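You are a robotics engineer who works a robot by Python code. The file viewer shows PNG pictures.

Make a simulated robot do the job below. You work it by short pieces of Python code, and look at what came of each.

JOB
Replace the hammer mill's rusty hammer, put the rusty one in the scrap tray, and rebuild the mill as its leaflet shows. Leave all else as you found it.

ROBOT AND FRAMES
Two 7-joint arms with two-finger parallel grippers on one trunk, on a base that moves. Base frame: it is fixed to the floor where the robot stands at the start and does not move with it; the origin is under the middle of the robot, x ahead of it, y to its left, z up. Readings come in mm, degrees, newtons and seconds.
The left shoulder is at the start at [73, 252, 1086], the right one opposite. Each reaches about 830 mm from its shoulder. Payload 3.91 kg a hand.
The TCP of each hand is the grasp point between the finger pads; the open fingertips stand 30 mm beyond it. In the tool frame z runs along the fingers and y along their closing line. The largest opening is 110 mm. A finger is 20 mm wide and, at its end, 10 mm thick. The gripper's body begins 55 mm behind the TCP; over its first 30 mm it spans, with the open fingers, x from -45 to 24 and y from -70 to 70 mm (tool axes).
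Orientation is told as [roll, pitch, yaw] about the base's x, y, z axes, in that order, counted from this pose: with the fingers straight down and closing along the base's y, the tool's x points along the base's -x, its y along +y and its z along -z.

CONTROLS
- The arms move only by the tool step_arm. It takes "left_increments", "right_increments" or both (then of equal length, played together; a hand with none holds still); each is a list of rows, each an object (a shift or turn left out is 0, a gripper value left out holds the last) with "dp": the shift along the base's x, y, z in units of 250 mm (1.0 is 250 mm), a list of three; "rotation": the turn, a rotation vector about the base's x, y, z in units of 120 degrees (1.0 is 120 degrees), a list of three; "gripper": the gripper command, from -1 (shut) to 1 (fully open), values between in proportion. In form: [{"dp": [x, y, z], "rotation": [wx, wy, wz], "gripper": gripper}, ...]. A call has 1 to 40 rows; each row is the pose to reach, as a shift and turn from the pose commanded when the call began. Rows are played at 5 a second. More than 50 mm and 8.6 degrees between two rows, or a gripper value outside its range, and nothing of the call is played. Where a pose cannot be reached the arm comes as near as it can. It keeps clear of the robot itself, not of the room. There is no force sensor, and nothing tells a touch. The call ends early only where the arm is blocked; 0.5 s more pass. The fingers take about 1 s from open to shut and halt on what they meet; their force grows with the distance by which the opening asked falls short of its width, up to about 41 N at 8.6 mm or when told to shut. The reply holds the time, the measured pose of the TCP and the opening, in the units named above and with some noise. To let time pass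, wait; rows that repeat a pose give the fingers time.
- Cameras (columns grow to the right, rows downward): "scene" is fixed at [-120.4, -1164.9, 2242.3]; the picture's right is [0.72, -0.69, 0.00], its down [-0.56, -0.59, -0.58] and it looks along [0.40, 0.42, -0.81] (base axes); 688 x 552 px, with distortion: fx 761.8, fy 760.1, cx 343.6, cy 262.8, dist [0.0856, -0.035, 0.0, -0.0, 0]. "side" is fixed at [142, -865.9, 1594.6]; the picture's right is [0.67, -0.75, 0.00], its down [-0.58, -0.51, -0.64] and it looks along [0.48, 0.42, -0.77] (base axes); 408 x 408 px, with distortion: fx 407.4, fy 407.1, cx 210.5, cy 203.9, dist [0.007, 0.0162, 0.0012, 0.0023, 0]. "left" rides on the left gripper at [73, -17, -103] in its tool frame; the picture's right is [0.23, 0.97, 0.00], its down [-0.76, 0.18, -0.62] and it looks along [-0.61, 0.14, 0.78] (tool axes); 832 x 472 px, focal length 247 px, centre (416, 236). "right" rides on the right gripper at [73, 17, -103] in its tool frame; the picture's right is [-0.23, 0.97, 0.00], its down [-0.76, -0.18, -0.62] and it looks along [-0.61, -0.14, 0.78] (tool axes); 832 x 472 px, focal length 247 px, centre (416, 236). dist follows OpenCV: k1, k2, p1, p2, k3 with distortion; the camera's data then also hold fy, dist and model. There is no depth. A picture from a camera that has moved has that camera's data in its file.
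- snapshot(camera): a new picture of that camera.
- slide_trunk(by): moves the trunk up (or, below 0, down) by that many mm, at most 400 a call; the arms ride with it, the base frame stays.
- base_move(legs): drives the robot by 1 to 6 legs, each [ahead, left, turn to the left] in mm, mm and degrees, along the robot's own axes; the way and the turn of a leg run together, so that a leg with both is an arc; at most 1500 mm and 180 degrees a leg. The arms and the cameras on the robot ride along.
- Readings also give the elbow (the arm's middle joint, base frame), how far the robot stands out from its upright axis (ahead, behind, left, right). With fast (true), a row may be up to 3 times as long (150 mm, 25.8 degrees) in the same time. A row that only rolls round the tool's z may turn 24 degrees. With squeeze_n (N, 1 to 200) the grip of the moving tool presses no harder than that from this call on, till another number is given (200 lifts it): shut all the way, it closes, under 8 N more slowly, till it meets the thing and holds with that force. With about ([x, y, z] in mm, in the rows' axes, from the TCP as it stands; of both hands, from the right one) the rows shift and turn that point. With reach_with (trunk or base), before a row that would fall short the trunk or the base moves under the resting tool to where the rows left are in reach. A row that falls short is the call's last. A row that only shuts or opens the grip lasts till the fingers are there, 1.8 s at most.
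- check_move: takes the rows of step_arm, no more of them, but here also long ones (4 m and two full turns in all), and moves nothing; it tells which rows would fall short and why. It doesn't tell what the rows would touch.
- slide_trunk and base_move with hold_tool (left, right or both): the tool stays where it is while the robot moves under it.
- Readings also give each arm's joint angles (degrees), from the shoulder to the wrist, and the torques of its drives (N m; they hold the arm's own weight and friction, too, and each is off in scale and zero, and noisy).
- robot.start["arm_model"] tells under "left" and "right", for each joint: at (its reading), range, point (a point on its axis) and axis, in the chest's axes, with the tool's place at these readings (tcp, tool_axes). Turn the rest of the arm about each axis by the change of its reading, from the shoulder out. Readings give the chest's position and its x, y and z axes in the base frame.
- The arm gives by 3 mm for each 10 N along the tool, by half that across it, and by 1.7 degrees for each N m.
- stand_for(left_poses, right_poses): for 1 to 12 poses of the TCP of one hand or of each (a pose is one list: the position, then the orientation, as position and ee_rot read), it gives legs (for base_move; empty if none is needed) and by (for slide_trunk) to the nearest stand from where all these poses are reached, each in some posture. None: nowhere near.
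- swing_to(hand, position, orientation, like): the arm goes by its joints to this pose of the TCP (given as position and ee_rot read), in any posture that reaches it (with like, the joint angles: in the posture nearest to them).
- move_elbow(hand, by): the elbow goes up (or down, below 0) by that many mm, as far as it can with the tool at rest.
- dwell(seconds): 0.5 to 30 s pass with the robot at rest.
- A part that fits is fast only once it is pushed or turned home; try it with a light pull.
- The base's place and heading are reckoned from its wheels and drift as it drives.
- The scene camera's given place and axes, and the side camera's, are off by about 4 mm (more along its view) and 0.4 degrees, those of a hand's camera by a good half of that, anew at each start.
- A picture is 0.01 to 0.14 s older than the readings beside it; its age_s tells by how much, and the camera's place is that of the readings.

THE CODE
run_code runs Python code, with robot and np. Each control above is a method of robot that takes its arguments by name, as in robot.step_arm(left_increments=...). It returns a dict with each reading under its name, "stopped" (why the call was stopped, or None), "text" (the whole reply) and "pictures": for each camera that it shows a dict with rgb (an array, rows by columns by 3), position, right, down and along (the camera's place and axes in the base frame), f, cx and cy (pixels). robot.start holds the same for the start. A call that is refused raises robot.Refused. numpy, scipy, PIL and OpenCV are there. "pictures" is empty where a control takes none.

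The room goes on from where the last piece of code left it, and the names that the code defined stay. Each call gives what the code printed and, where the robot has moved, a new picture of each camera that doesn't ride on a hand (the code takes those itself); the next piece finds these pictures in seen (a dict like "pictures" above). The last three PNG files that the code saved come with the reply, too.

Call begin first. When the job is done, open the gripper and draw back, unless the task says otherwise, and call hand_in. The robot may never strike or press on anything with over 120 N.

Request:
begin()

```text
The code runs in /workdir/runs/start0.
clock: 0.0
left_position: [432.4, -20.4, 1050.8]
left_ee_rot: [0.0, -0.1, 0.0]
left_width: 110.0
left_joint angles: [124.2, 6.4, -67.1, 95.3, 96.0, -112.8, 90.8]
left_joint torques: [14.3, 1.4, 5.36, -0.16, 0.12, 0.05, -0.25]
left_elbow: [405.3, 263.4, 1118.2]
right_position: [305.3, -377.6, 1131.1]
right_ee_rot: [0.2, 0.0, 0.0]
right_width: 110.1
right_joint angles: [39.6, 110.0, 28.2, 123.9, -51.1, 106.6, -136.6]
right_joint torques: [5.21, 10.25, 5.06, -3.13, 0.1, -0.02, -0.04]
right_elbow: [80.1, -561.2, 1215.5]
trunk travel left (down, up): [-350.0, 164.0]
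robot x, y, heading: [0.6, -0.9, 0.1]
stands out: [488.0, 306.0, 324.0, 638.0]
chest position: [55.6, 0.4, 1096.2]
chest axes: [[0.8595, 0.0, -0.5112], [0.0, 1.0, 0.0], [0.5112, 0.0, 0.8595]]
at 0 s; pictures: scene, side
```

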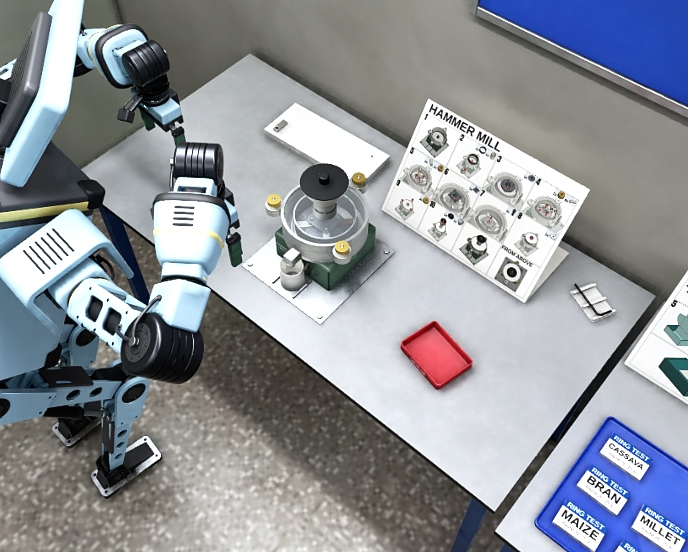

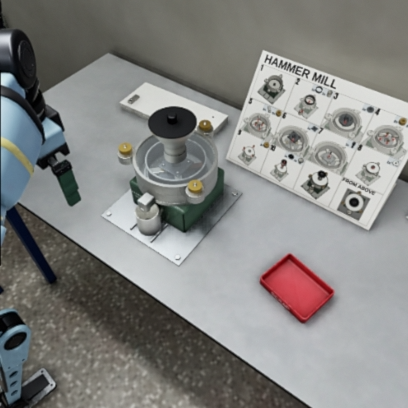

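```python
from PIL import Image
import json
print({k:v for k,v in robot.start.items() if k not in ('pictures','text')})
for c in ['left','right']:
    r=robot.snapshot(camera=c)
    p=r['pictures'][c]
    print({k:v for k,v in p.items() if k!='rgb'})
    Image.fromarray(p['rgb']).save(f'{c}.png')
p=robot.start['pictures']['scene']
print({k:v for k,v in p.items() if k!='rgb'})
Image.fromarray(p['rgb']).crop((370,80,630,340)).resize((1040,1040),Image.LANCZOS).save('leaf.png')
```

```text
{'stopped': None, 'clock': 0.0, 'left_position': [432.4, -20.4, 1050.8], 'left_ee_rot': [0.0, -0.1, 0.0], 'left_width': 110.0, 'left_joint angles': [124.2, 6.4, -67.1, 95.3, 96.0, -112.8, 90.8], 'left_joint torques': [14.3, 1.4, 5.36, -0.16, 0.12, 0.05, -0.25], 'left_elbow': [405.3, 263.4, 1118.2], 'right_position': [305.3, -377.6, 1131.1], 'right_ee_rot': [0.2, 0.0, 0.0], 'right_width': 110.1, 'right_joint angles': [39.6, 110.0, 28.2, 123.9, -51.1, 106.6, -136.6], 'right_joint torques': [5.21, 10.25, 5.06, -3.13, 0.1, -0.02, -0.04], 'right_elbow': [80.1, -561.2, 1215.5], 'trunk travel left (down, up)': [-350.0, 164.0], 'robot x, y, heading': [0.6, -0.9, 0.1], 'stands out': [488.0, 306.0, 324.0, 638.0], 'chest position': [55.6, 0.4, 1096.2], 'chest axes': [[0.8595, 0.0, -0.5112], [0.0, 1.0, 0.0], [0.5112, 0.0, 0.8595]], 'arm_model': {'left': {'at': [124.24, 6.36, -67.12, 95.28, 96.01, -112.79, 90.82], 'range': [[-66.0, 170.0], [-23.0, 147.0], [-147.0, 147.0], [2.0, 144.0], [-164.0, 164.0], [-115.0, 115.0], [-172.0, 172.0]], 'point': [[20.0, 182.0, 0.0], [20.0, 252.0, 0.0], [102.0, 263.1, 55.8], [289.4, 261.4, 197.4], [293.0, 171.6, 247.2], [249.3, -21.0, 315.3], [277.4, -21.0, 268.0]], 'axis': [[0.0, -1.0, 0.0], [-0.5626, 0.0, 0.8267], [-0.8216, -0.1109, -0.5591], [0.554, -0.3864, -0.7375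], [0.2093, 0.922, -0.3258], [-0.8594, 0.0144, -0.5112], [-0.5112, -0.0003, 0.8594]], 'slides': [False, False, False, False, False, False, False], 'tcp': [346.4, -21.0, 152.0], 'tool_axes': [[-0.8594, 0.0, -0.5112], [-0.0001, 1.0, 0.0003], [0.5112, 0.0003, -0.8594]]}, 'right': {'at': [39.58, 110.02, 28.16, 123.94, -51.11, 106.64, -136.58], 'range': [[-66.0, 170.0], [-23.0, 147.0], [-147.0, 147.0], [2.0, 144.0], [-164.0, 164.0], [-115.0, 115.0], [-172.0, 172.0]], 'point': [[20.0, -182.0, 0.0], [20.0, -252.0, 0.0], [-1.8, -345.8, 26.3], [-40.7, -559.8, 114.9], [4.9, -515.8, 195.8], [99.1, -378.2, 321.6], [127.3, -378.2, 274.4]], 'axis': [[0.0, -1.0, 0.0], [-0.7707, 0.0, -0.6371], [-0.2182, -0.9396, 0.2639], [-0.8915, 0.3019, 0.3378], [0.4512, 0.6586, 0.6023], [-0.5913, 0.7261, -0.351], [0.5113, 0.0009, -0.8594]], 'slides': [False, False, False, False, False, False, False], 'tcp': [196.3, -378.0, 158.4], 'tool_axes': [[-0.8594, -0.0004, -0.5113], [-0.0008, 1.0, 0.0006], [0.5113, 0.0009, -0.8594]]}}}
{'position': array([ 359.6,  -38.4, 1152.9]), 'right': array([-2.268e-01,  9.740e-01,  2.000e-04]), 'down': array([0.7615, 0.1773, 0.6235]), 'along': array([ 0.6073,  0.1415, -0.7818]), 'f': 247.3, 'cx': 416.0, 'cy': 236.0, 'age_s': 0.041}
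{'position': array([ 232.5, -361.8, 1234.2]), 'right': array([0.227 , 0.9739, 0.0017]), 'down': array([ 0.7617, -0.1787,  0.6228]), 'along': array([ 0.6069, -0.14  , -0.7823]), 'f': 247.3, 'cx': 416.0, 'cy': 236.0, 'age_s': 0.039}
{'position': array([ -120.4, -1164.9,  2242.3]), 'right': array([ 0.7243, -0.6894,  0.    ]), 'down': array([-0.5593, -0.5876, -0.5848]), 'along': array([ 0.4032,  0.4236, -0.8112]), 'f': 761.8, 'cx': 343.6, 'cy': 262.8, 'fy': 760.1, 'dist': array([ 0.0856, -0.035 ,  0.    , -0.    ,  0.    ]), 'model': 'radial', 'age_s': 0.094}
at 0 s; pictures: left.png, right.png, leaf.png
```

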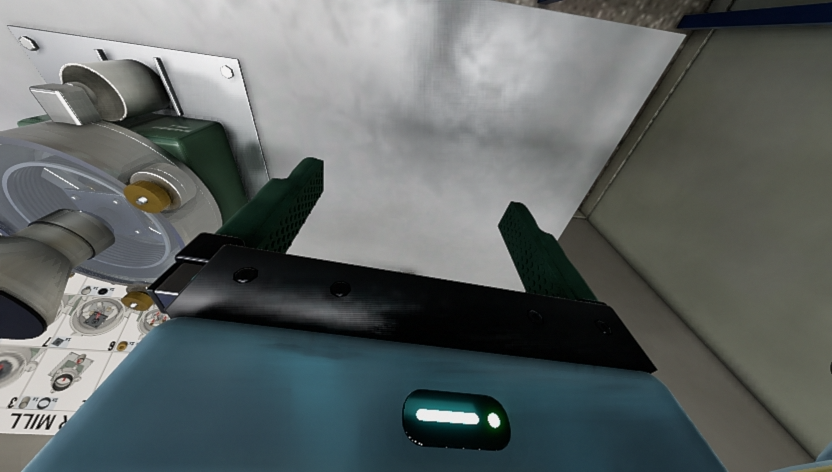

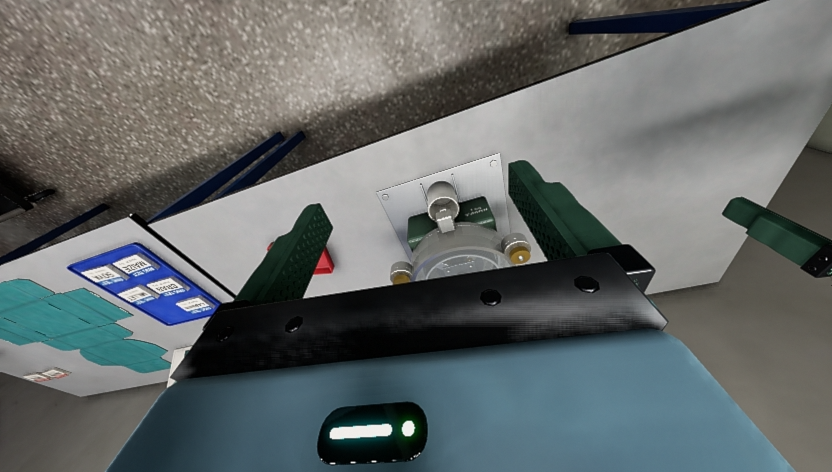

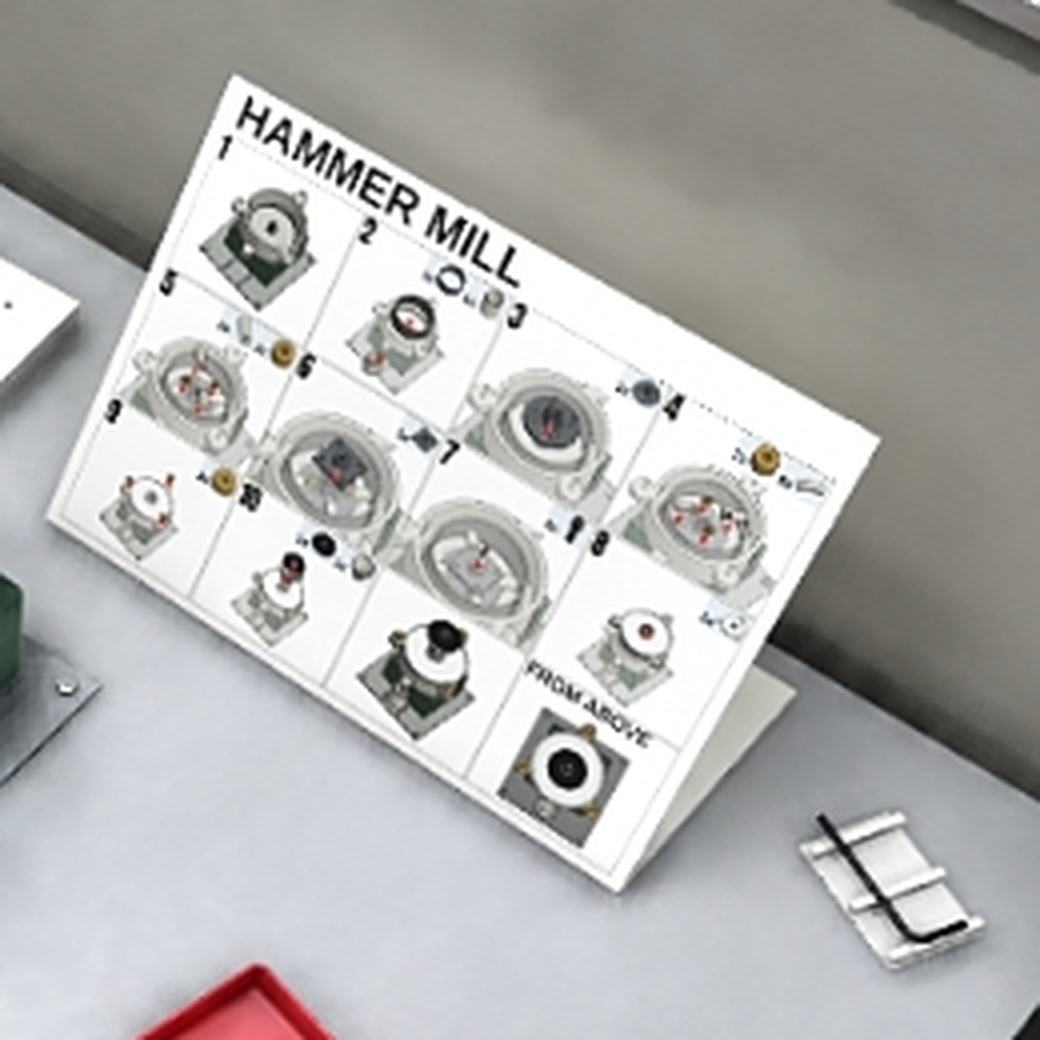

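```python
import cv2, time
from scipy.spatial.transform import Rotation as Rot
def ray(p,u,v):
    f=p['f']; fy=p.get('fy',f)
    if 'dist' in p and p['dist'] is not None:
        K=np.array([[f,0,p['cx']],[0,fy,p['cy']],[0,0,1.]])
        x,y=cv2.undistortPoints(np.array([[[u,v]]],float),K,np.array(p['dist'],float))[0,0]
    else:
        x=(u-p['cx'])/f; y=(v-p['cy'])/fy
    d=np.array(p['right'])*x+np.array(p['down'])*y+np.array(p['along'])
    return np.array(p['position'],float), d/np.linalg.norm(d)
def proj(p,X):
    X=np.atleast_2d(np.array(X,float))-np.array(p['position'])
    c=np.stack([X@p['right'],X@p['down'],X@p['along']],1)
    x=c[:,0]/c[:,2]; y=c[:,1]/c[:,2]
    if 'dist' in p and p['dist'] is not None:
        k1,k2,p1,p2,k3=p['dist']; r2=x*x+y*y; s=1+k1*r2+k2*r2**2+k3*r2**3
        x,y=x*s+2*p1*x*y+p2*(r2+2*x*x), y*s+p1*(r2+2*y*y)+2*p2*x*y
    return np.stack([x*p['f']+p['cx'],y*p.get('fy',p['f'])+p['cy']],1)
def tri(obs):
    A=np.zeros((3,3)); b=np.zeros(3)
    for p,u,v in obs:
        o,d=ray(p,u,v); M=np.eye(3)-np.outer(d,d); A+=M; b+=M@o
    X=np.linalg.solve(A,b)
    res=[np.round(proj(p,X)[0]-[u,v],1).tolist() for p,u,v in obs]
    return np.round(X,1),res
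def onz(p,u,v,z):
    o,d=ray(p,u,v); return np.round(o+d*(z-o[2])/d[2],1)
def crop(p,box,s,name,grid=True):
    from PIL import ImageDraw
    im=Image.fromarray(p['rgb']).crop(box)
    im=im.resize((im.width*s,im.height*s),Image.BICUBIC)
    if grid:
        d=ImageDraw.Draw(im); st=10 if s>=6 else (20 if s>=3 else 50)
        for x in range((box[0]//st+1)*st,box[2],st):
            X=(x-box[0]+.5)*s; d.line([(X,0),(X,8)],fill=(255,0,0)); d.text((X+2,8),str(x),fill=(255,0,0))
        for y in range((box[1]//st+1)*st,box[3],st):
            Y=(y-box[1]+.5)*s; d.line([(0,Y),(8,Y)],fill=(255,0,0)); d.text((10,Y-5),str(y),fill=(255,0,0))
    im.save(name)
S0=robot.start['pictures']['scene']; D0=robot.start['pictures']['side']
crop(S0,(230,90,410,330),5,'a.png'); crop(D0,(90,70,260,275),5,'b.png')
print(tri([(S0,320,323),(D0,179,265)]))
print(tri([(S0,324,180),(D0,172,119)]))
print(tri([(S0,438,389),(D0,304,322)]))
print(tri([(S0,250,54),(D0,109,53)]))
print(tri([(S0,428,99),(D0,263,51)]))
print(tri([(S0,524,303),(D0,369,230)]))
```

```text
(array([ 925.3,   73. , -418.3]), [[0.0, -0.5], [0.0, 0.3]])
(array([ 574.1, -377.4, 1077. ]), [[0.1, -0.0], [-0.1, 0.0]])
(array([ 520.7, -779.8,  799.6]), [[1.1, -2.2], [-0.9, 2.3]])
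(array([897.3, 289.9, 822.9]), [[-0.1, 0.0], [0.1, -0.0]])
(array([ 911.8, -352.1, 1068. ]), [[-0.7, -0.3], [0.7, 0.3]])
(array([ 804. , -771.7,  818.7]), [[-0.3, -2.1], [0.5, 1.9]])
at 0 s; pictures: a.png, b.png
```

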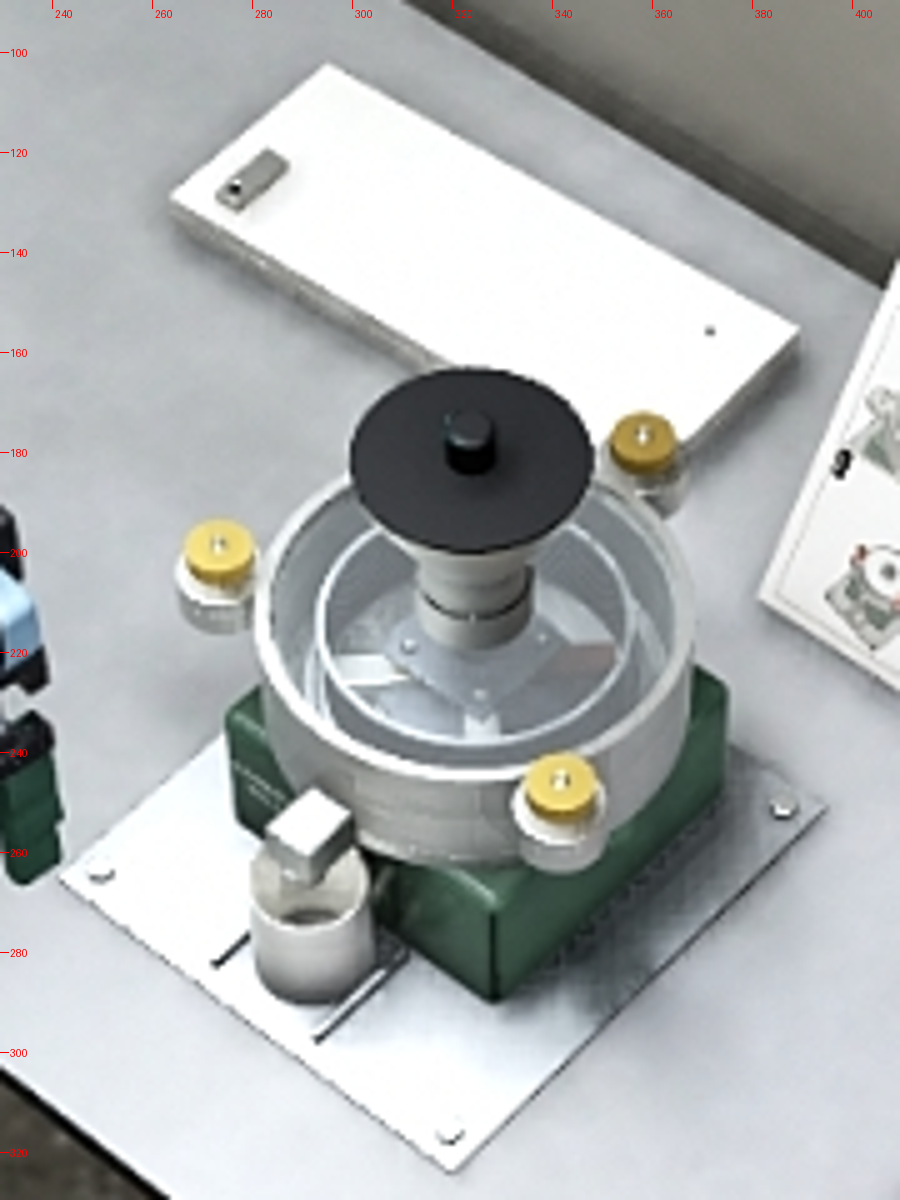

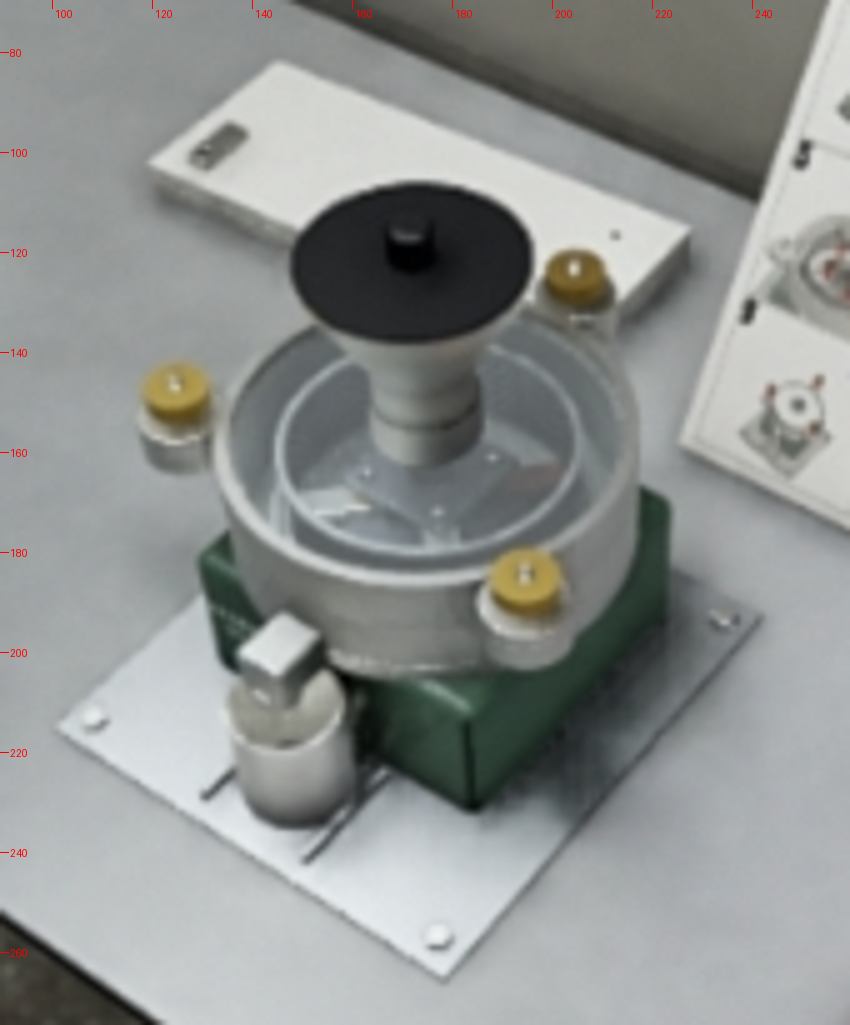

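```python
L0=robot.snapshot(camera='left')['pictures']['left']; R0=robot.snapshot(camera='right')['pictures']['right']
print('plate corner', tri([(S0,241.5,265),(L0,243,58),(R0,499,153)]))
print('plate corner2', tri([(S0,320,323.5),(L0,7,25),(R0,376,191)]))
print('nut', tri([(S0,273.2,198.3),(L0,143,200),(R0,521,257)]))
for n,(u,v) in dict(tab_fl=(80,170),tab_bl=(250,54),tab_fr=(495,511),tab_br=(655,295),tray1=(401,346),tray2=(435,321),tray3=(472,362),tray4=(438,389),key=(592,302),board1=(263,129),board2=(295,102),board3=(389,155),hammer=(280,125),leafBL=(381,209),leafBR=(524,303),plateBR=(395,251)).items():
    print(n,onz(S0,u,v,820))
```

```text
plate corner (array([ 427.4, -243.6,  779.3]), [[0.9, 1.1], [-2.0, 1.0], [2.7, -1.3]])
plate corner2 (array([ 450.1, -491.6,  786.7]), [[0.7, 0.5], [-3.2, -3.0], [1.6, 0.6]])
nut (array([ 529.6, -258.9,  953.2]), [[1.0, 0.6], [-1.5, -1.0], [2.2, 0.1]])
tab_fl [307.5 238.3 820. ]
tab_bl [899.6 292.7 820. ]
tab_fr [  398.7 -1024.9   820. ]
tab_br [1023.4 -959.2  820. ]
tray1 [ 524.1 -665.1  820. ]
tray2 [ 622.7 -672.8  820. ]
tray3 [ 604.3 -793.9  820. ]
tray4 [ 506.4 -787.   820. ]
key [ 909.  -876.2  820. ]
board1 [732.5  38.1 820. ]
board2 [861.6  57.3 820. ]
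board3 [ 905.6 -255.5  820. ]
hammer [774.7  18.7 820. ]
leafBL [ 763.3 -368.   820. ]
leafBR [ 799.3 -776.   820. ]
plateBR [ 696.5 -480.1  820. ]
at 0 s; pictures: none, as the robot has not moved
```

```python
RD=np.diag([-1.,1,-1])
def Rm(rpy): return Rot.from_euler('xyz',rpy,degrees=True).as_matrix()@RD
def rpy(R): return Rot.from_matrix(R@RD).as_euler('xyz',degrees=True)
ST={'r':robot.start}
CMD={}
def sync(r,hands=('left','right')):
    ST['r']=r
    for h in hands: CMD[h]=[np.array(r[h+'_position'],float),Rm(r[h+'_ee_rot'])]
sync(robot.start)
def show(r=None,hands=('left','right')):
    r=r or ST['r']
    for h in hands:
        print(h,r[h+'_position'],r[h+'_ee_rot'],'w',r[h+'_width'],'q',r[h+'_joint angles'])
    if r.get('stopped'): print('STOPPED',r['stopped'])
def g2c(w): return float(np.clip(w/55.-1,-1,1))
def mkrows(h,wps,step,ang):
    p,R=CMD[h]; out=[]
    for wp in wps:
        p1=np.array(wp[0],float) if wp[0] is not None else p
        R1=R if wp[1] is None else (np.array(wp[1]) if np.array(wp[1]).ndim==2 else Rm(wp[1]))
        rv=Rot.from_matrix(R1@R.T).as_rotvec()
        n=int(max(1,np.ceil(np.linalg.norm(p1-p)/step-1e-6),np.ceil(np.degrees(np.linalg.norm(rv))/ang-1e-6)))
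        for i in range(1,n+1):
            out.append((p+(p1-p)*i/n,Rot.from_rotvec(rv*i/n).as_matrix()@R))
        p,R=p1,R1
    return out
def torows(h,poses,w=None):
    p0,R0=CMD[h]; rows=[]
    for p,R in poses:
        d={'dp':((p-p0)/250).tolist(),'rotation':(np.degrees(Rot.from_matrix(R@R0.T).as_rotvec())/120).tolist()}
        if w is not None: d['gripper']=g2c(w)
        rows.append(d)
    return rows
def play(h,poses,w=None,quiet=False,**kw):
    r=None
    while poses:
        ch=poses[:40]
        # keep total turn in a call below 170 deg
        R0=CMD[h][1]
        for i,(p,R) in enumerate(ch):
            if np.degrees(np.linalg.norm(Rot.from_matrix(R@R0.T).as_rotvec()))>170: ch=ch[:i]; break
        poses=poses[len(ch):]
        r=robot.step_arm(**{h+'_increments':torows(h,ch,w)},**kw); ST['r']=r
        CMD[h]=[ch[-1][0].copy(),ch[-1][1].copy()]
        if r['stopped']:
            print('STOPPED',r['stopped']); sync(r,(h,)); break
    e=np.array(r[h+'_position'])-CMD[h][0]
    ea=np.degrees(Rot.from_matrix(Rm(r[h+'_ee_rot'])@CMD[h][1].T).as_rotvec())
    if not quiet: print(h,r[h+'_position'],r[h+'_ee_rot'],'w',r[h+'_width'],'err',np.round(e,1),np.round(ea,1),'q',np.round(r[h+'_joint angles']).astype(int).tolist())
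    return r
def go(h,p=None,R=None,w=None,step=40,ang=8,**kw): return play(h,mkrows(h,[(p,R)],step,ang),w,**kw)
def path(h,wps,w=None,step=40,ang=8,**kw): return play(h,mkrows(h,wps,step,ang),w,**kw)
def rel(h,d,**kw): return go(h,CMD[h][0]+np.array(d,float),**kw)
def grip(h,w,n=1,**kw): return play(h,[tuple(CMD[h])]*n,w,**kw)
def chk(h,wps):
    r=robot.check_move(**{h+'_increments':torows(h,mkrows(h,wps,150,30))}); print(r['text']); return r
PICS={}
def snap(c,name=None,save=True):
    r=robot.snapshot(camera=c); p=r['pictures'][c]
    if c in('left','right'):
        p['tcp']=np.array(r[c+'_position']); p['R']=Rm(r[c+'_ee_rot']); p['hand']=c; p['w']=r[c+'_width']
    if name: PICS[name]=p
    if save: Image.fromarray(p['rgb']).save((name or c)+'.png')
    return p
r=go('left',[400,200,1180])
print(r['text'])
r=go('right',[320,-380,1190])
```

```text
left [397.4, 201.2, 1179.5] [0.0, -0.1, -0.1] w 110.0 err [-2.6  1.2 -0.5] [-0.  -0.  -0.1] q [149, 42, -74, 106, 123, -116, 75]
clock: 2.0
left_position: [397.4, 201.2, 1179.5]
left_ee_rot: [0.0, -0.1, -0.1]
left_width: 110.0
left_joint angles: [149.4, 42.4, -73.8, 106.1, 123.3, -115.7, 74.7]
left_joint torques: [11.68, -1.35, 4.23, -2.52, 0.04, -0.06, -0.17]
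left_elbow: [301.0, 454.2, 1217.0]
right_position: [305.5, -377.9, 1130.9]
right_ee_rot: [0.2, 0.0, 0.0]
right_width: 110.1
right_joint angles: [39.6, 110.0, 28.2, 123.9, -51.1, 106.6, -136.6]
right_joint torques: [4.94, 11.0, 5.18, -3.04, 0.14, -0.04, -0.04]
right_elbow: [80.1, -561.2, 1215.5]
left joints allow a turn about the tool's z of: [240.0, -100.0]
trunk travel left (down, up): [-350.0, 164.0]
robot x, y, heading: [0.6, -0.9, 0.1]
stands out: [443.0, 306.0, 527.0, 638.0]
chest position: [55.8, 0.1, 1096.0]
chest axes: [[0.8593, 0.0001, -0.5115], [0.0, 1.0, 0.0002], [0.5115, -0.0002, 0.8593]]
right [320.5, -380.0, 1192.0] [0.2, 0.1, 0.1] w 110.1 err [0.5 0.  2. ] [-0.   0.1  0.1] q [36, 119, 33, 112, -46, 109, -143]
at 3 s; pictures: scene, side
```

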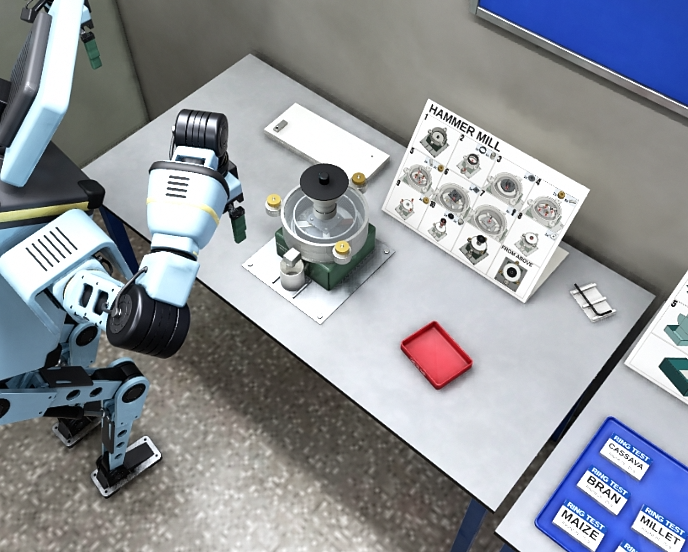

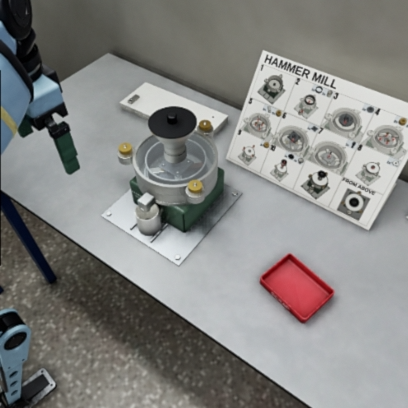

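```python
r=robot.base_move(legs=[[50,-330,0]]); print(r['text']); sync(r)
chk('right',[([560,-640,1080],[0,-45,0]),([720,-640,980],[0,-45,0])])
```

```text
clock: 6.7
left_position: [448.6, -132.9, 1179.7]
left_ee_rot: [0.0, -0.1, -0.1]
left_width: 110.0
left_joint angles: [149.4, 42.3, -73.9, 106.1, 123.2, -115.7, 74.7]
left_joint torques: [11.22, -0.9, 4.2, -2.35, 0.12, 0.06, -0.24]
left_elbow: [354.3, 120.2, 1221.5]
right_position: [371.0, -716.3, 1191.2]
right_ee_rot: [0.2, 0.0, -0.1]
right_width: 110.1
right_joint angles: [36.1, 118.9, 32.7, 112.5, -46.2, 108.8, -142.5]
right_joint torques: [5.51, 10.04, 5.06, -3.41, 0.13, -0.02, -0.04]
right_elbow: [134.1, -870.8, 1261.4]
trunk travel left (down, up): [-350.0, 164.0]
robot x, y, heading: [51.9, -333.3, -0.0]
stands out: [443.0, 306.0, 527.0, 616.0]
chest position: [106.7, -335.4, 1096.7]
chest axes: [[0.8593, -0.0013, -0.5114], [0.0016, 1.0, 0.0002], [0.5114, -0.001, 0.8593]]
every row is in reach
at 7 s; pictures: scene, side
```

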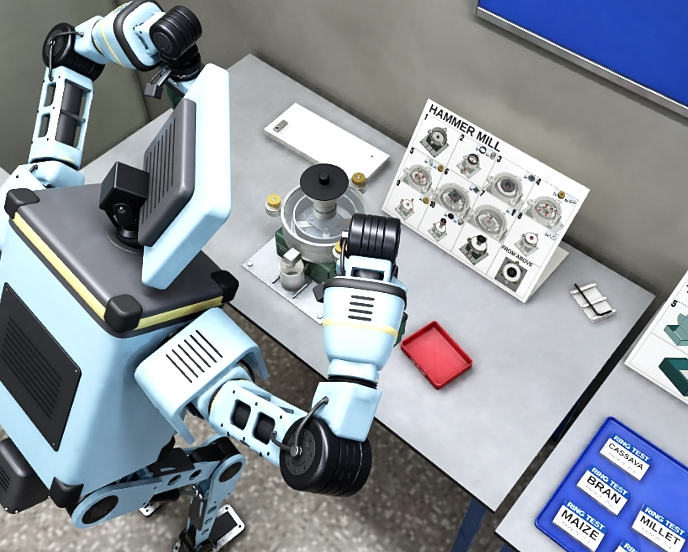

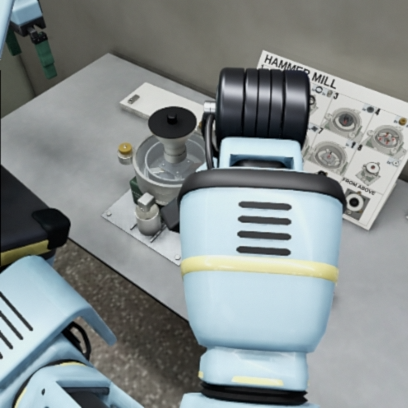

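```python
path('right',[([560,-640,1100],[0,-55,0]),([680,-620,1010],[0,-55,0])])
p=snap('right','lf0')
```

```text
right [680.1, -620.0, 1009.9] [-0.1, -54.9, 0.2] w 110.1 err [ 0.1  0.  -0.1] [-0.1  0.1  0.1] q [-14, 135, 36, 113, -133, 42, -88]
Traceback (most recent call last):
  File "code6", line 3, in <module>
    p=snap('right','lf0')
  File "code4", line 64, in snap
    p['tcp']=np.array(r[c+'_position']); p['R']=Rm(r[c+'_ee_rot']); p['hand']=c; p['w']=r[c+'_width']
                      ~^^^^^^^^^^^^^^^
KeyError: 'right_position'
at 9 s; pictures: scene, side
```

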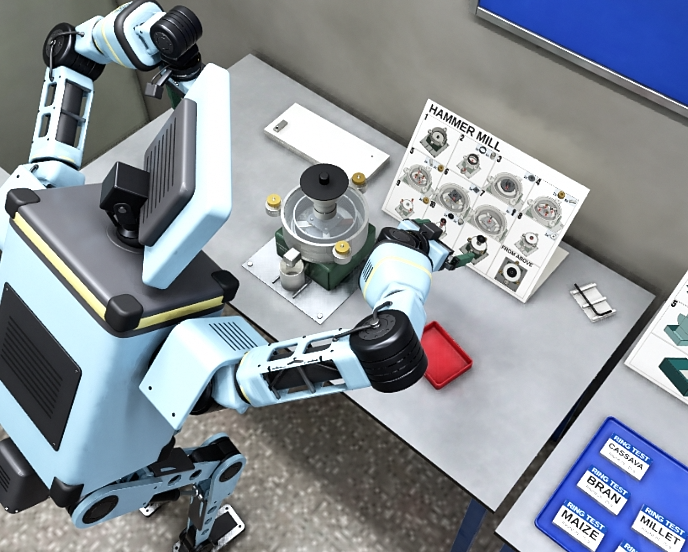

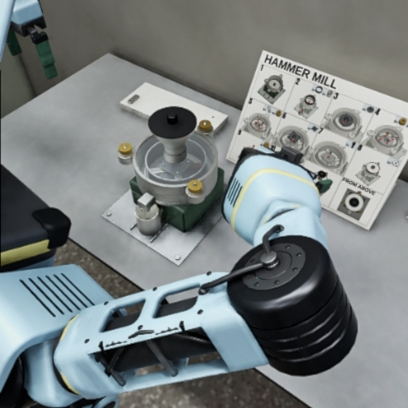

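```python
def snap(c,name=None,save=True):
    r=robot.snapshot(camera=c); p=r['pictures'][c]
    if c in('left','right'):
        r=ST['r']
        p['tcp']=np.array(r[c+'_position']); p['R']=Rm(r[c+'_ee_rot']); p['hand']=c; p['w']=r[c+'_width']
    if name: PICS[name]=p
    if save: Image.fromarray(p['rgb']).save((name or c)+'.png')
    return p
p=snap('right','lf0')
print({k:v for k,v in p.items() if k!='rgb'})
print(robot.snapshot(camera='right')['text'])
```

```text
{'position': array([ 554.2, -604.7, 1007.8]), 'right': array([0.1295, 0.9743, 0.184 ]), 'down': array([-0.0731, -0.1757,  0.9818]), 'along': array([ 0.9889, -0.1406,  0.0484]), 'f': 247.3, 'cx': 416.0, 'cy': 236.0, 'age_s': 0.027, 'tcp': array([ 680.1, -620. , 1009.9]), 'R': array([[-0.57500175, -0.00206271,  0.81814958],
       [-0.00200714,  0.99999737,  0.00111055],
       [-0.81814972, -0.00100357, -0.57500438]]), 'hand': 'right', 'w': 110.1}
taken
at 9 s; pictures: lf0.png
```

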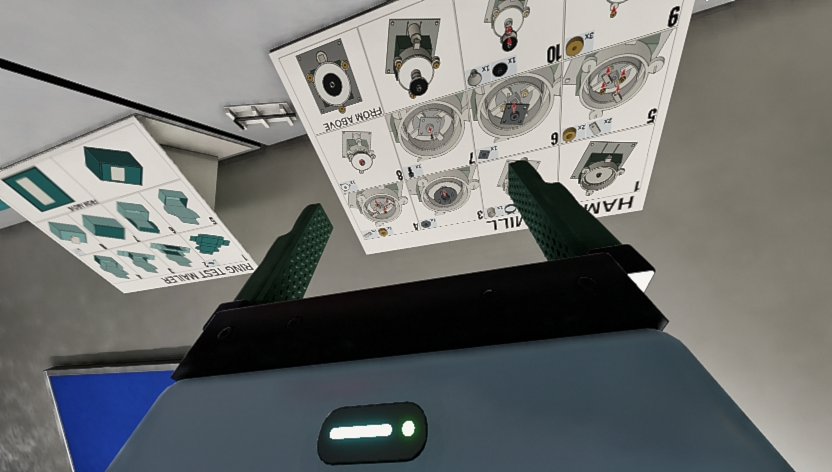

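```python
lf0=PICS['lf0']
TL,e=tri([(S0,428.5,98.5),(D0,263,51),(lf0,644,210)]);print(TL,e)
TR,e=tri([(S0,590,190),(lf0,367,254)]);print(TR,e)
BR,e=tri([(S0,524,303),(D0,369,230),(lf0,269,52)]);print(BR,e)
BL=TL+BR-TR; print(BL,proj(S0,BL))
ex=(TR-TL); W=np.linalg.norm(ex); ex/=W; ey=BR-TR; H=np.linalg.norm(ey); ey-=ex*(ey@ex); ey/=np.linalg.norm(ey); nn=np.cross(ey,ex); print(W,H,ex,ey,nn)
def rect(p,O,ex,ey,w,h,s,name=None):
    xs=np.arange(int(w*s))/s; ys=np.arange(int(h*s))/s
    X,Y=np.meshgrid(xs,ys); P=np.array(O)+X.reshape(-1,1)*np.array(ex)+Y.reshape(-1,1)*np.array(ey)
    uv=proj(p,P).astype(np.float32)
    im=cv2.remap(p['rgb'],uv[:,0].reshape(X.shape),uv[:,1].reshape(X.shape),cv2.INTER_CUBIC)
    if name: Image.fromarray(im).save(name)
    return im
rect(lf0,TL,ex,ey,W,H,3,'a.png');
```

```text
[ 935.2 -337.1 1048.2] [[0.2, -1.4], [0.7, 1.7], [2.2, 0.5]]
[ 971.  -755.3 1044.2] [[-0.0, 0.0], [0.1, 0.0]]
[ 822.1 -766.7  792.1] [[0.7, -1.7], [-1.1, 2.7], [1.8, 3.0]]
[ 786.3 -348.5  796.1] [[381.58212915 205.85255299]]
419.74859142110284 293.0112284537915 [ 0.08528915 -0.99631067 -0.00952951] [-0.50848375 -0.03529968 -0.86034772] [-0.85683723 -0.07822393  0.50961847]
at 9 s; pictures: a.png
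```

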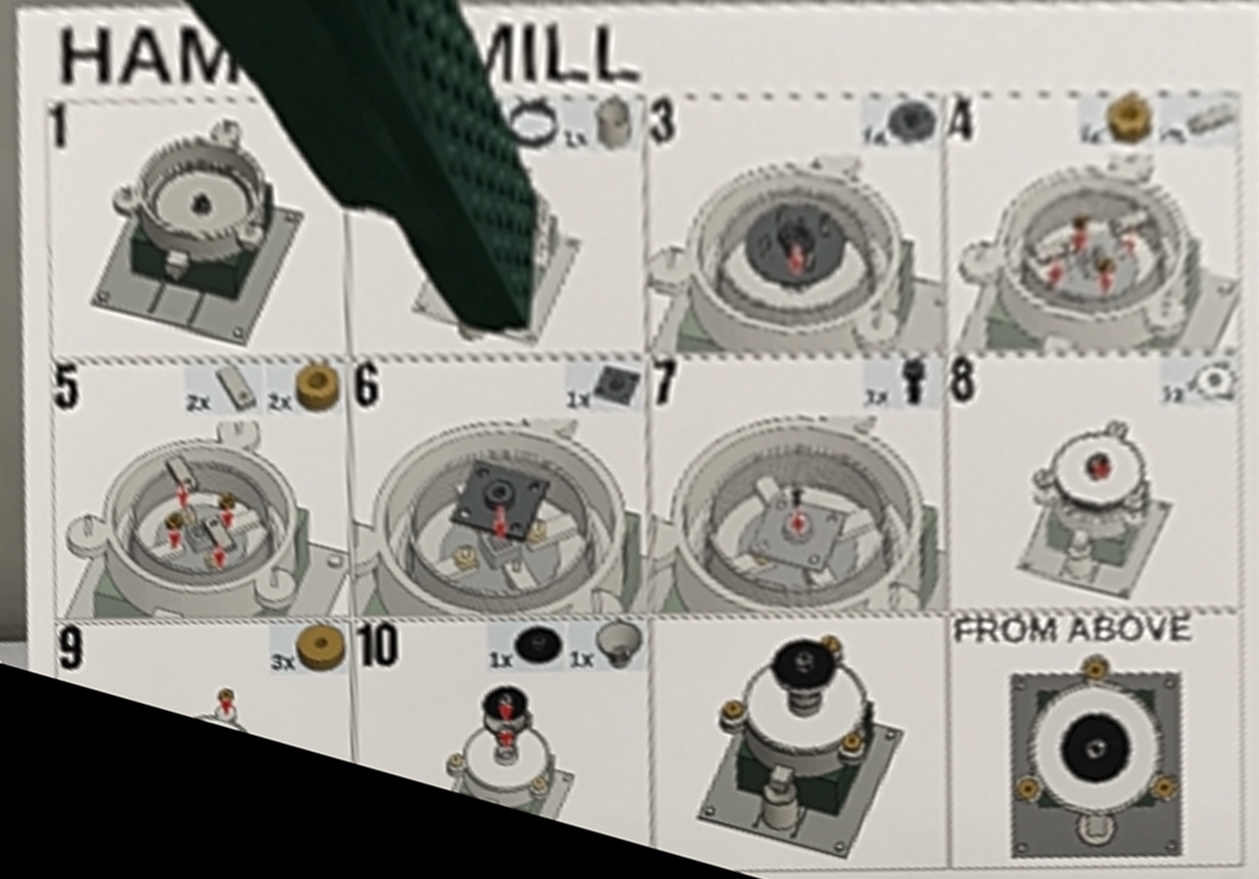

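```python
CAMT={'right':np.array([73,17,-103.]),'left':np.array([73,-17,-103.])}
def leafpose(a,b,dist,yaw=5,pitch=-60):
    R=Rm([0,pitch,yaw]); T=TL+ex*a+ey*b
    d=R@np.array([-0.25,-0.08,1.]); d/=np.linalg.norm(d)
    cam=T-d*dist
    tcp=cam-R@CAMT['right']
    tips=[(tcp+R@np.array([sx*10,sy*65,30])-TL)@nn for sx in(-1,1) for sy in(-1,1)]
    print('tcp',tcp.round(),'tip clearance',np.round(min(tips)))
    return tcp,R
for nm,(a,b) in dict(lf1=(360,75),lf2=(265,75),lf3=(265,165)).items():
    tcp,R=leafpose(a,b,168)
    go('right',tcp,R)
    p=snap('right',nm,False)
    rect(p,TL+ex*(a-85)+ey*(b-55),ex,ey,170,110,6,nm+'.png')
```

```text
tcp [ 893. -705. 1038.] tip clearance 30.0
right [887.2, -703.2, 1037.3] [-0.1, -59.8, 4.8] w 110.1 err [-5.7  2.3 -0.7] [-0.1  0.2 -0.3] q [-52, 146, 85, 45, -95, 34, -169]
tcp [ 885. -611. 1039.] tip clearance 30.0
right [882.3, -669.4, 1036.1] [-0.2, -60.0, 4.8] w 110.1 err [ -2.5 -58.6  -2.8] [-0.1 -0.  -0.4] q [-51, 147, 87, 51, -105, 36, -158]
tcp [ 839. -614.  962.] tip clearance 30.0
right [837.6, -671.2, 960.7] [-0.2, -60.0, 4.8] w 110.1 err [ -1.4 -57.2  -0.8] [-0.1 -0.  -0.4] q [-52, 137, 76, 71, -122, 30, -133]
at 14 s; pictures: scene, side, lf1.png, lf2.png, lf3.png
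```

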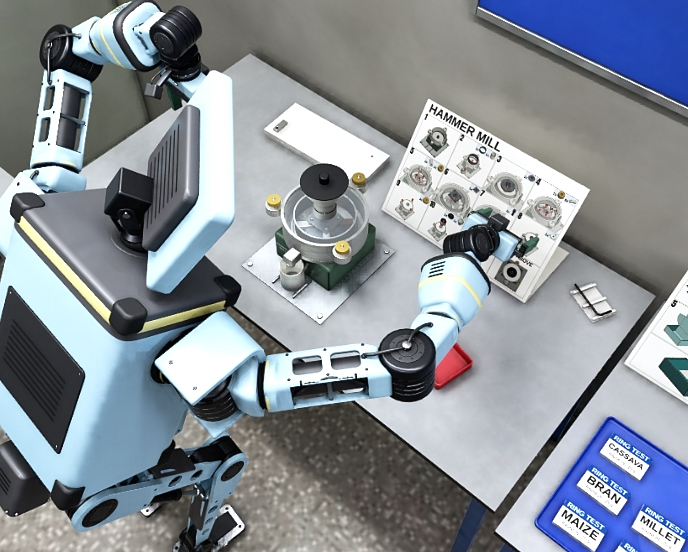

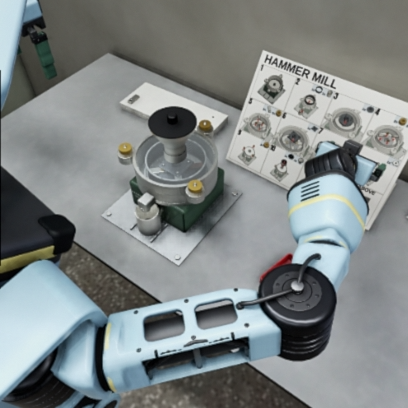

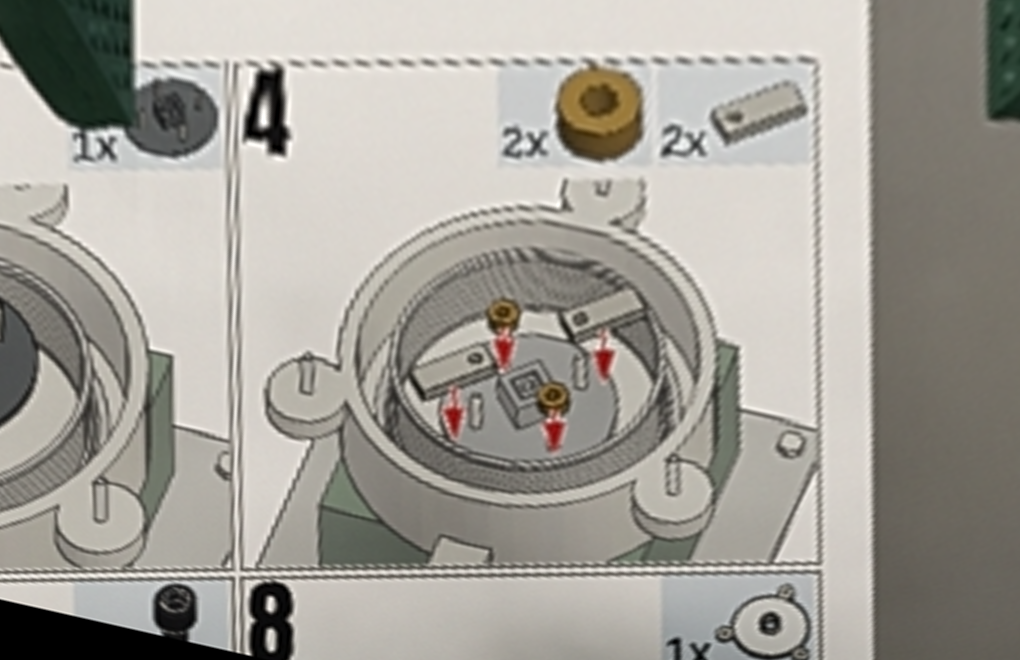

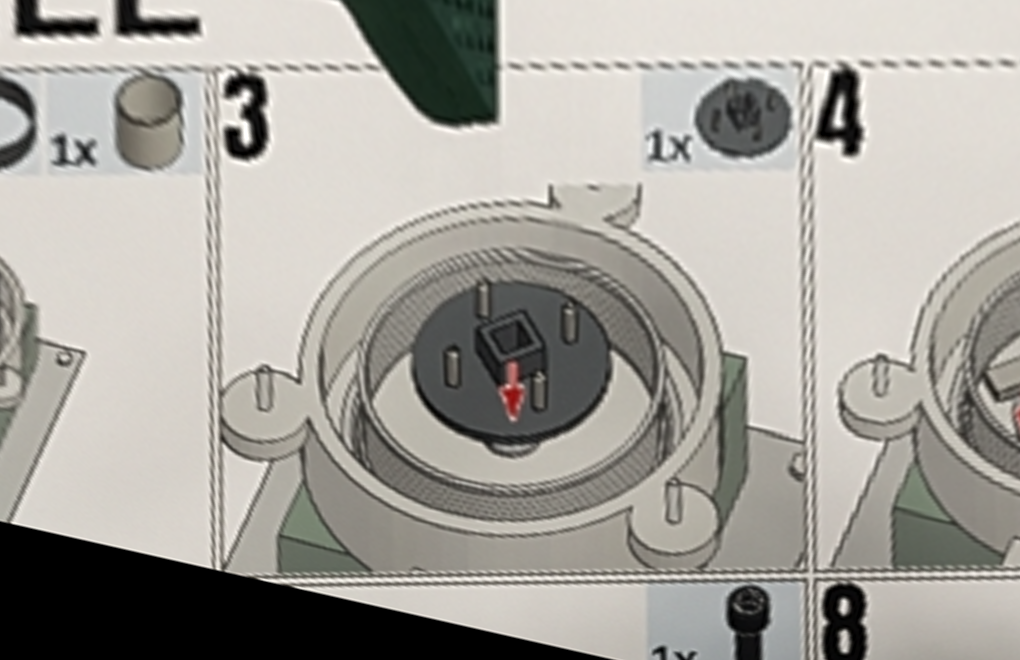

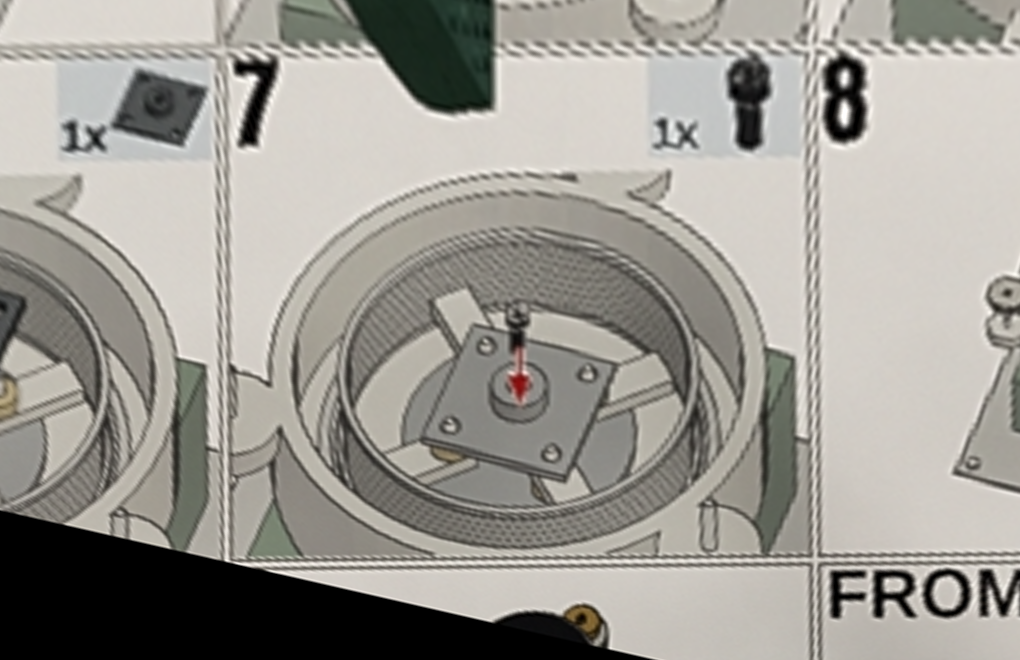

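```python
def play(h,poses,w=None,quiet=False,**kw):
    r=None
    while poses:
        ch=poses[:40]
        R0=CMD[h][1]
        for i,(p,R) in enumerate(ch):
            if np.degrees(np.linalg.norm(Rot.from_matrix(R@R0.T).as_rotvec()))>170: ch=ch[:i]; break
        poses=poses[len(ch):]
        r=robot.step_arm(**{h+'_increments':torows(h,ch,w)},**kw); ST['r']=r
        CMD[h]=[ch[-1][0].copy(),ch[-1][1].copy()]
        extra=[l for l in r['text'].split('\n') if not any(l.startswith(k) for k in('clock','left_','right_','left joints allow','right joints allow','trunk travel','robot x','stands out','chest '))]
        e=np.array(r[h+'_position'])-CMD[h][0]
        ea=np.degrees(Rot.from_matrix(Rm(r[h+'_ee_rot'])@CMD[h][1].T).as_rotvec())
        if extra: print('NOTE',extra)
        if r['stopped'] or any('short' in l for l in extra) or np.linalg.norm(e)>12:
            print('STOPPED/SHORT',r['stopped'],np.round(e,1)); sync(r,(h,)); ST['bad']=True
            print(h,r[h+'_position'],r[h+'_ee_rot'],'w',r[h+'_width'],np.round(r[h+'_joint angles']).astype(int).tolist())
            raise RuntimeError('move did not complete')
    if not quiet: print(h,r[h+'_position'],r[h+'_ee_rot'],'w',r[h+'_width'],'err',np.round(e,1),np.round(ea,1),'q',np.round(r[h+'_joint angles']).astype(int).tolist())
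    return r
sync(ST['r'])
for nm,(a,b,yaw,pt) in dict(lf4=(165,165,15,-60),lf5=(70,165,30,-60),lf6=(150,245,20,-50)).items():
    tcp,R=leafpose(a,b,172 if yaw<25 else 185,yaw,pt)
    go('right',tcp,R)
    p=snap('right',nm,False)
    rect(p,TL+ex*(a-(85 if nm!='lf6' else 135))+ey*(b-55),ex,ey,170 if nm!='lf6' else 200,110,6,nm+'.png')
```

```text
tcp [ 828. -521.  964.] tip clearance 23.0
right [828.7, -519.3, 963.0] [-0.2, -60.0, 15.0] w 110.1 err [ 0.2  1.7 -0.6] [-0.1 -0.  -0.2] q [-58, 147, 88, 76, -129, 38, -133]
tcp [ 814. -441.  968.] tip clearance 19.0
NOTE ['right hand out of reach, approached as far as the arm can: row 1 (row 1: joint 2 at its end (1 is at the shoulder); short by 26.0 mm and 5.0 degrees)']
STOPPED/SHORT None [ 14.5 -78.4  -5.2]
right [828.4, -519.2, 962.8] [-0.2, -60.0, 15.1] w 110.1 [-58, 147, 88, 76, -129, 38, -133]
Traceback (most recent call last):
  File "code10", line 25, in <module>
    go('right',tcp,R)
    ~~^^^^^^^^^^^^^^^
  File "code4", line 54, in go
    def go(h,p=None,R=None,w=None,step=40,ang=8,**kw): return play(h,mkrows(h,[(p,R)],step,ang),w,**kw)
                                                              ~~~~^^^^^^^^^^^^^^^^^^^^^^^^^^^^^^^^^^^^^
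  File "code10", line 19, in play
    raise RuntimeError('move did not complete')
RuntimeError: move did not complete
at 15 s; pictures: scene, side, lf4.png
```

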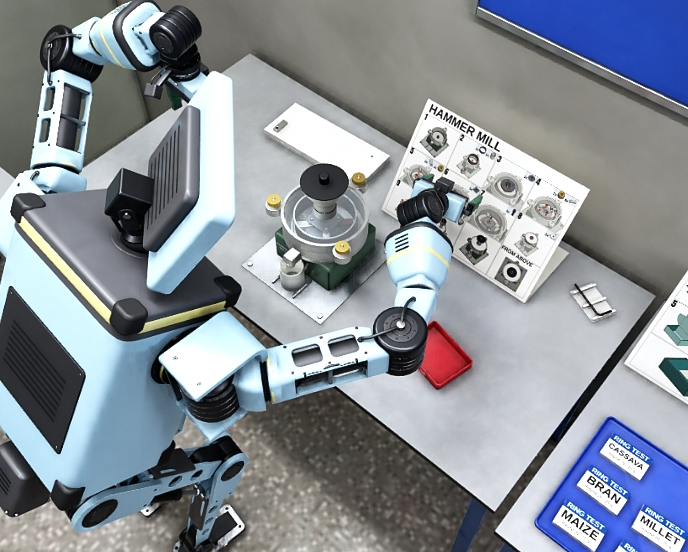

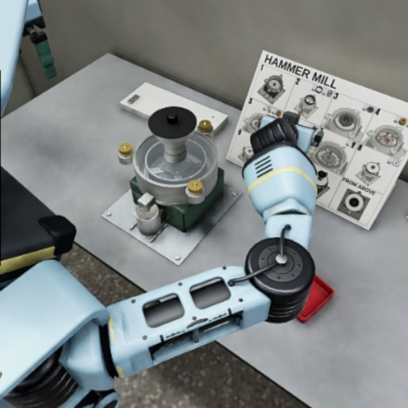

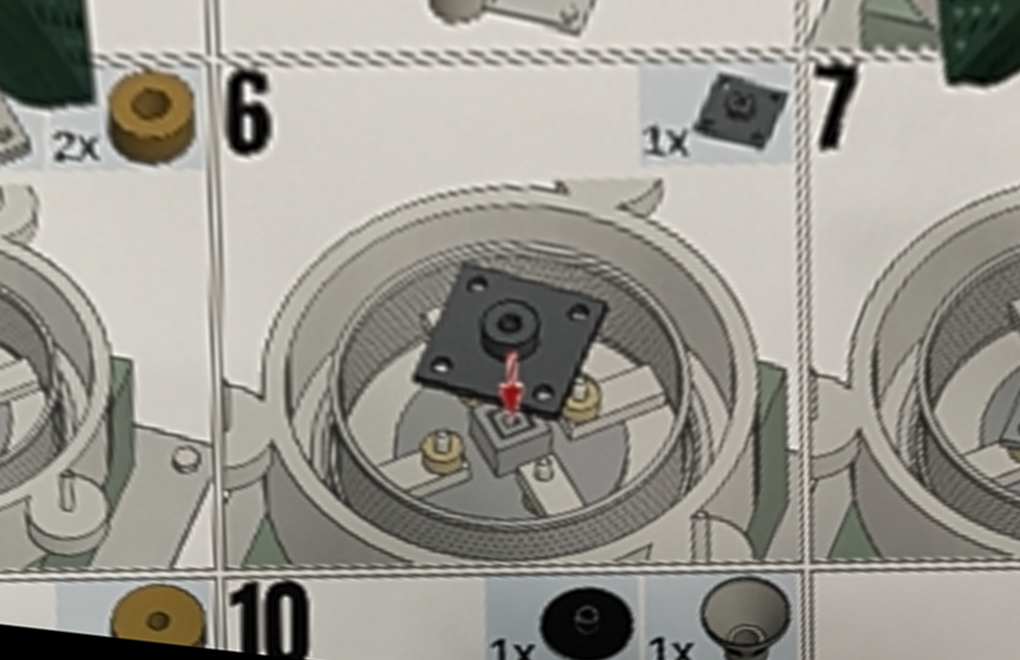

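```python
AM=robot.start['arm_model']
def chest(r=None):
    r=r or ST['r']; return np.array(r['chest position'],float),np.array(r['chest axes'],float).T
def fk(h,q,ch=None,allp=False):
    m=AM[h]; c,C=ch or chest()
    Rr=np.eye(3); t=np.zeros(3); pts=[]
    for i in range(7):
        a=np.array(m['axis'][i]); a=a/np.linalg.norm(a); pt=np.array(m['point'][i])
        pts.append(c+C@(Rr@pt+t))
        Ri=Rot.from_rotvec(a*np.radians(q[i]-m['at'][i])).as_matrix()
        t=Rr@(pt-Ri@pt)+t; Rr=Rr@Ri
    p=c+C@(Rr@np.array(m['tcp'])+t); R=C@Rr@np.array(m['tool_axes']).T
    return (p,R,pts) if allp else (p,R)
from scipy.optimize import least_squares
def ik(h,p,R,q0,ch=None,wq=0.02,qpref=None):
    rg=np.array(AM[h]['range']); R=Rm(R) if np.ndim(R)==1 else R
    qp=np.array(q0 if qpref is None else qpref,float)
    def f(q):
        pp,RR=fk(h,q,ch); return np.r_[pp-p,np.degrees(Rot.from_matrix(RR@R.T).as_rotvec())*4,wq*(q-qp)]
    s=least_squares(f,np.clip(q0,rg[:,0]+1,rg[:,1]-1),bounds=(rg[:,0],rg[:,1]))
    return s.x,np.linalg.norm(s.fun[:6])
for h in('left','right'):
    p,R=fk(h,ST['r'][h+'_joint angles']); print(p.round(1),rpy(R).round(1),ST['r'][h+'_position'])
rng=np.random.default_rng(0)
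def iks(h,p,R,n=25,ch=None):
    rg=np.array(AM[h]['range']); out=[]
    for i in range(n):
        q,e=ik(h,p,R,rng.uniform(rg[:,0],rg[:,1]),ch,qpref=rg.mean(1),wq=0.01)
        if e<1.5 and not any(np.abs(q-o).max()<12 for o in out): out.append(q)
    for q in out: print(q.round().astype(int).tolist(),'elbow',fk(h,q,ch,True)[2][3].round(),'margin',np.minimum(q-rg[:,0],rg[:,1]-q).min().round())
    return out
for h,yaw in(('right',0),('right',90),('right',180),('left',0),('left',-90)):
    print(h,yaw); iks(h,np.array([600,-355,960.]),[0,0,yaw])
rect(PICS['lf4'],TL+ex*0+ey*20,ex,ey,210,200,5,'a.png');
```

```text
[ 448.8 -133.7 1179.5] [ 0. -0.  0.] [448.2, -132.8, 1180.0]
[ 827.3 -519.3  964.1] [ -0.3 -60.   15.4] [828.4, -519.2, 962.8]
right 0
[128, 12, -85, 79, -85, 98, -112] elbow [ 456. -625. 1107.] margin 17.0
[112, 7, -61, 79, 74, -115, 66] elbow [ 457. -600. 1028.] margin 0.0
right 90
[134, 12, -93, 79, -78, 91, 157] elbow [ 451. -625. 1136.] margin 15.0
[112, 7, -61, 79, 74, -115, -24] elbow [ 457. -600. 1028.] margin 0.0
right 180
[112, 7, -61, 79, 74, -115, -114] elbow [ 457. -600. 1028.] margin 0.0
[130, 12, -88, 79, -82, 95, 67] elbow [ 454. -625. 1120.] margin 20.0
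left 0
[129, 5, -87, 73, -84, 96, -112] elbow [ 458.  -83. 1114.] margin 19.0
[112, 0, -60, 73, 70, -115, 66] elbow [ 458. -109. 1029.] margin 0.0
left -90
[112, 0, -60, 73, 70, -115, -24] elbow [ 458. -109. 1029.] margin 0.0
[137, 5, -98, 73, -74, 88, 157] elbow [ 451.  -85. 1151.] margin 15.0
at 15 s; pictures: a.png
```

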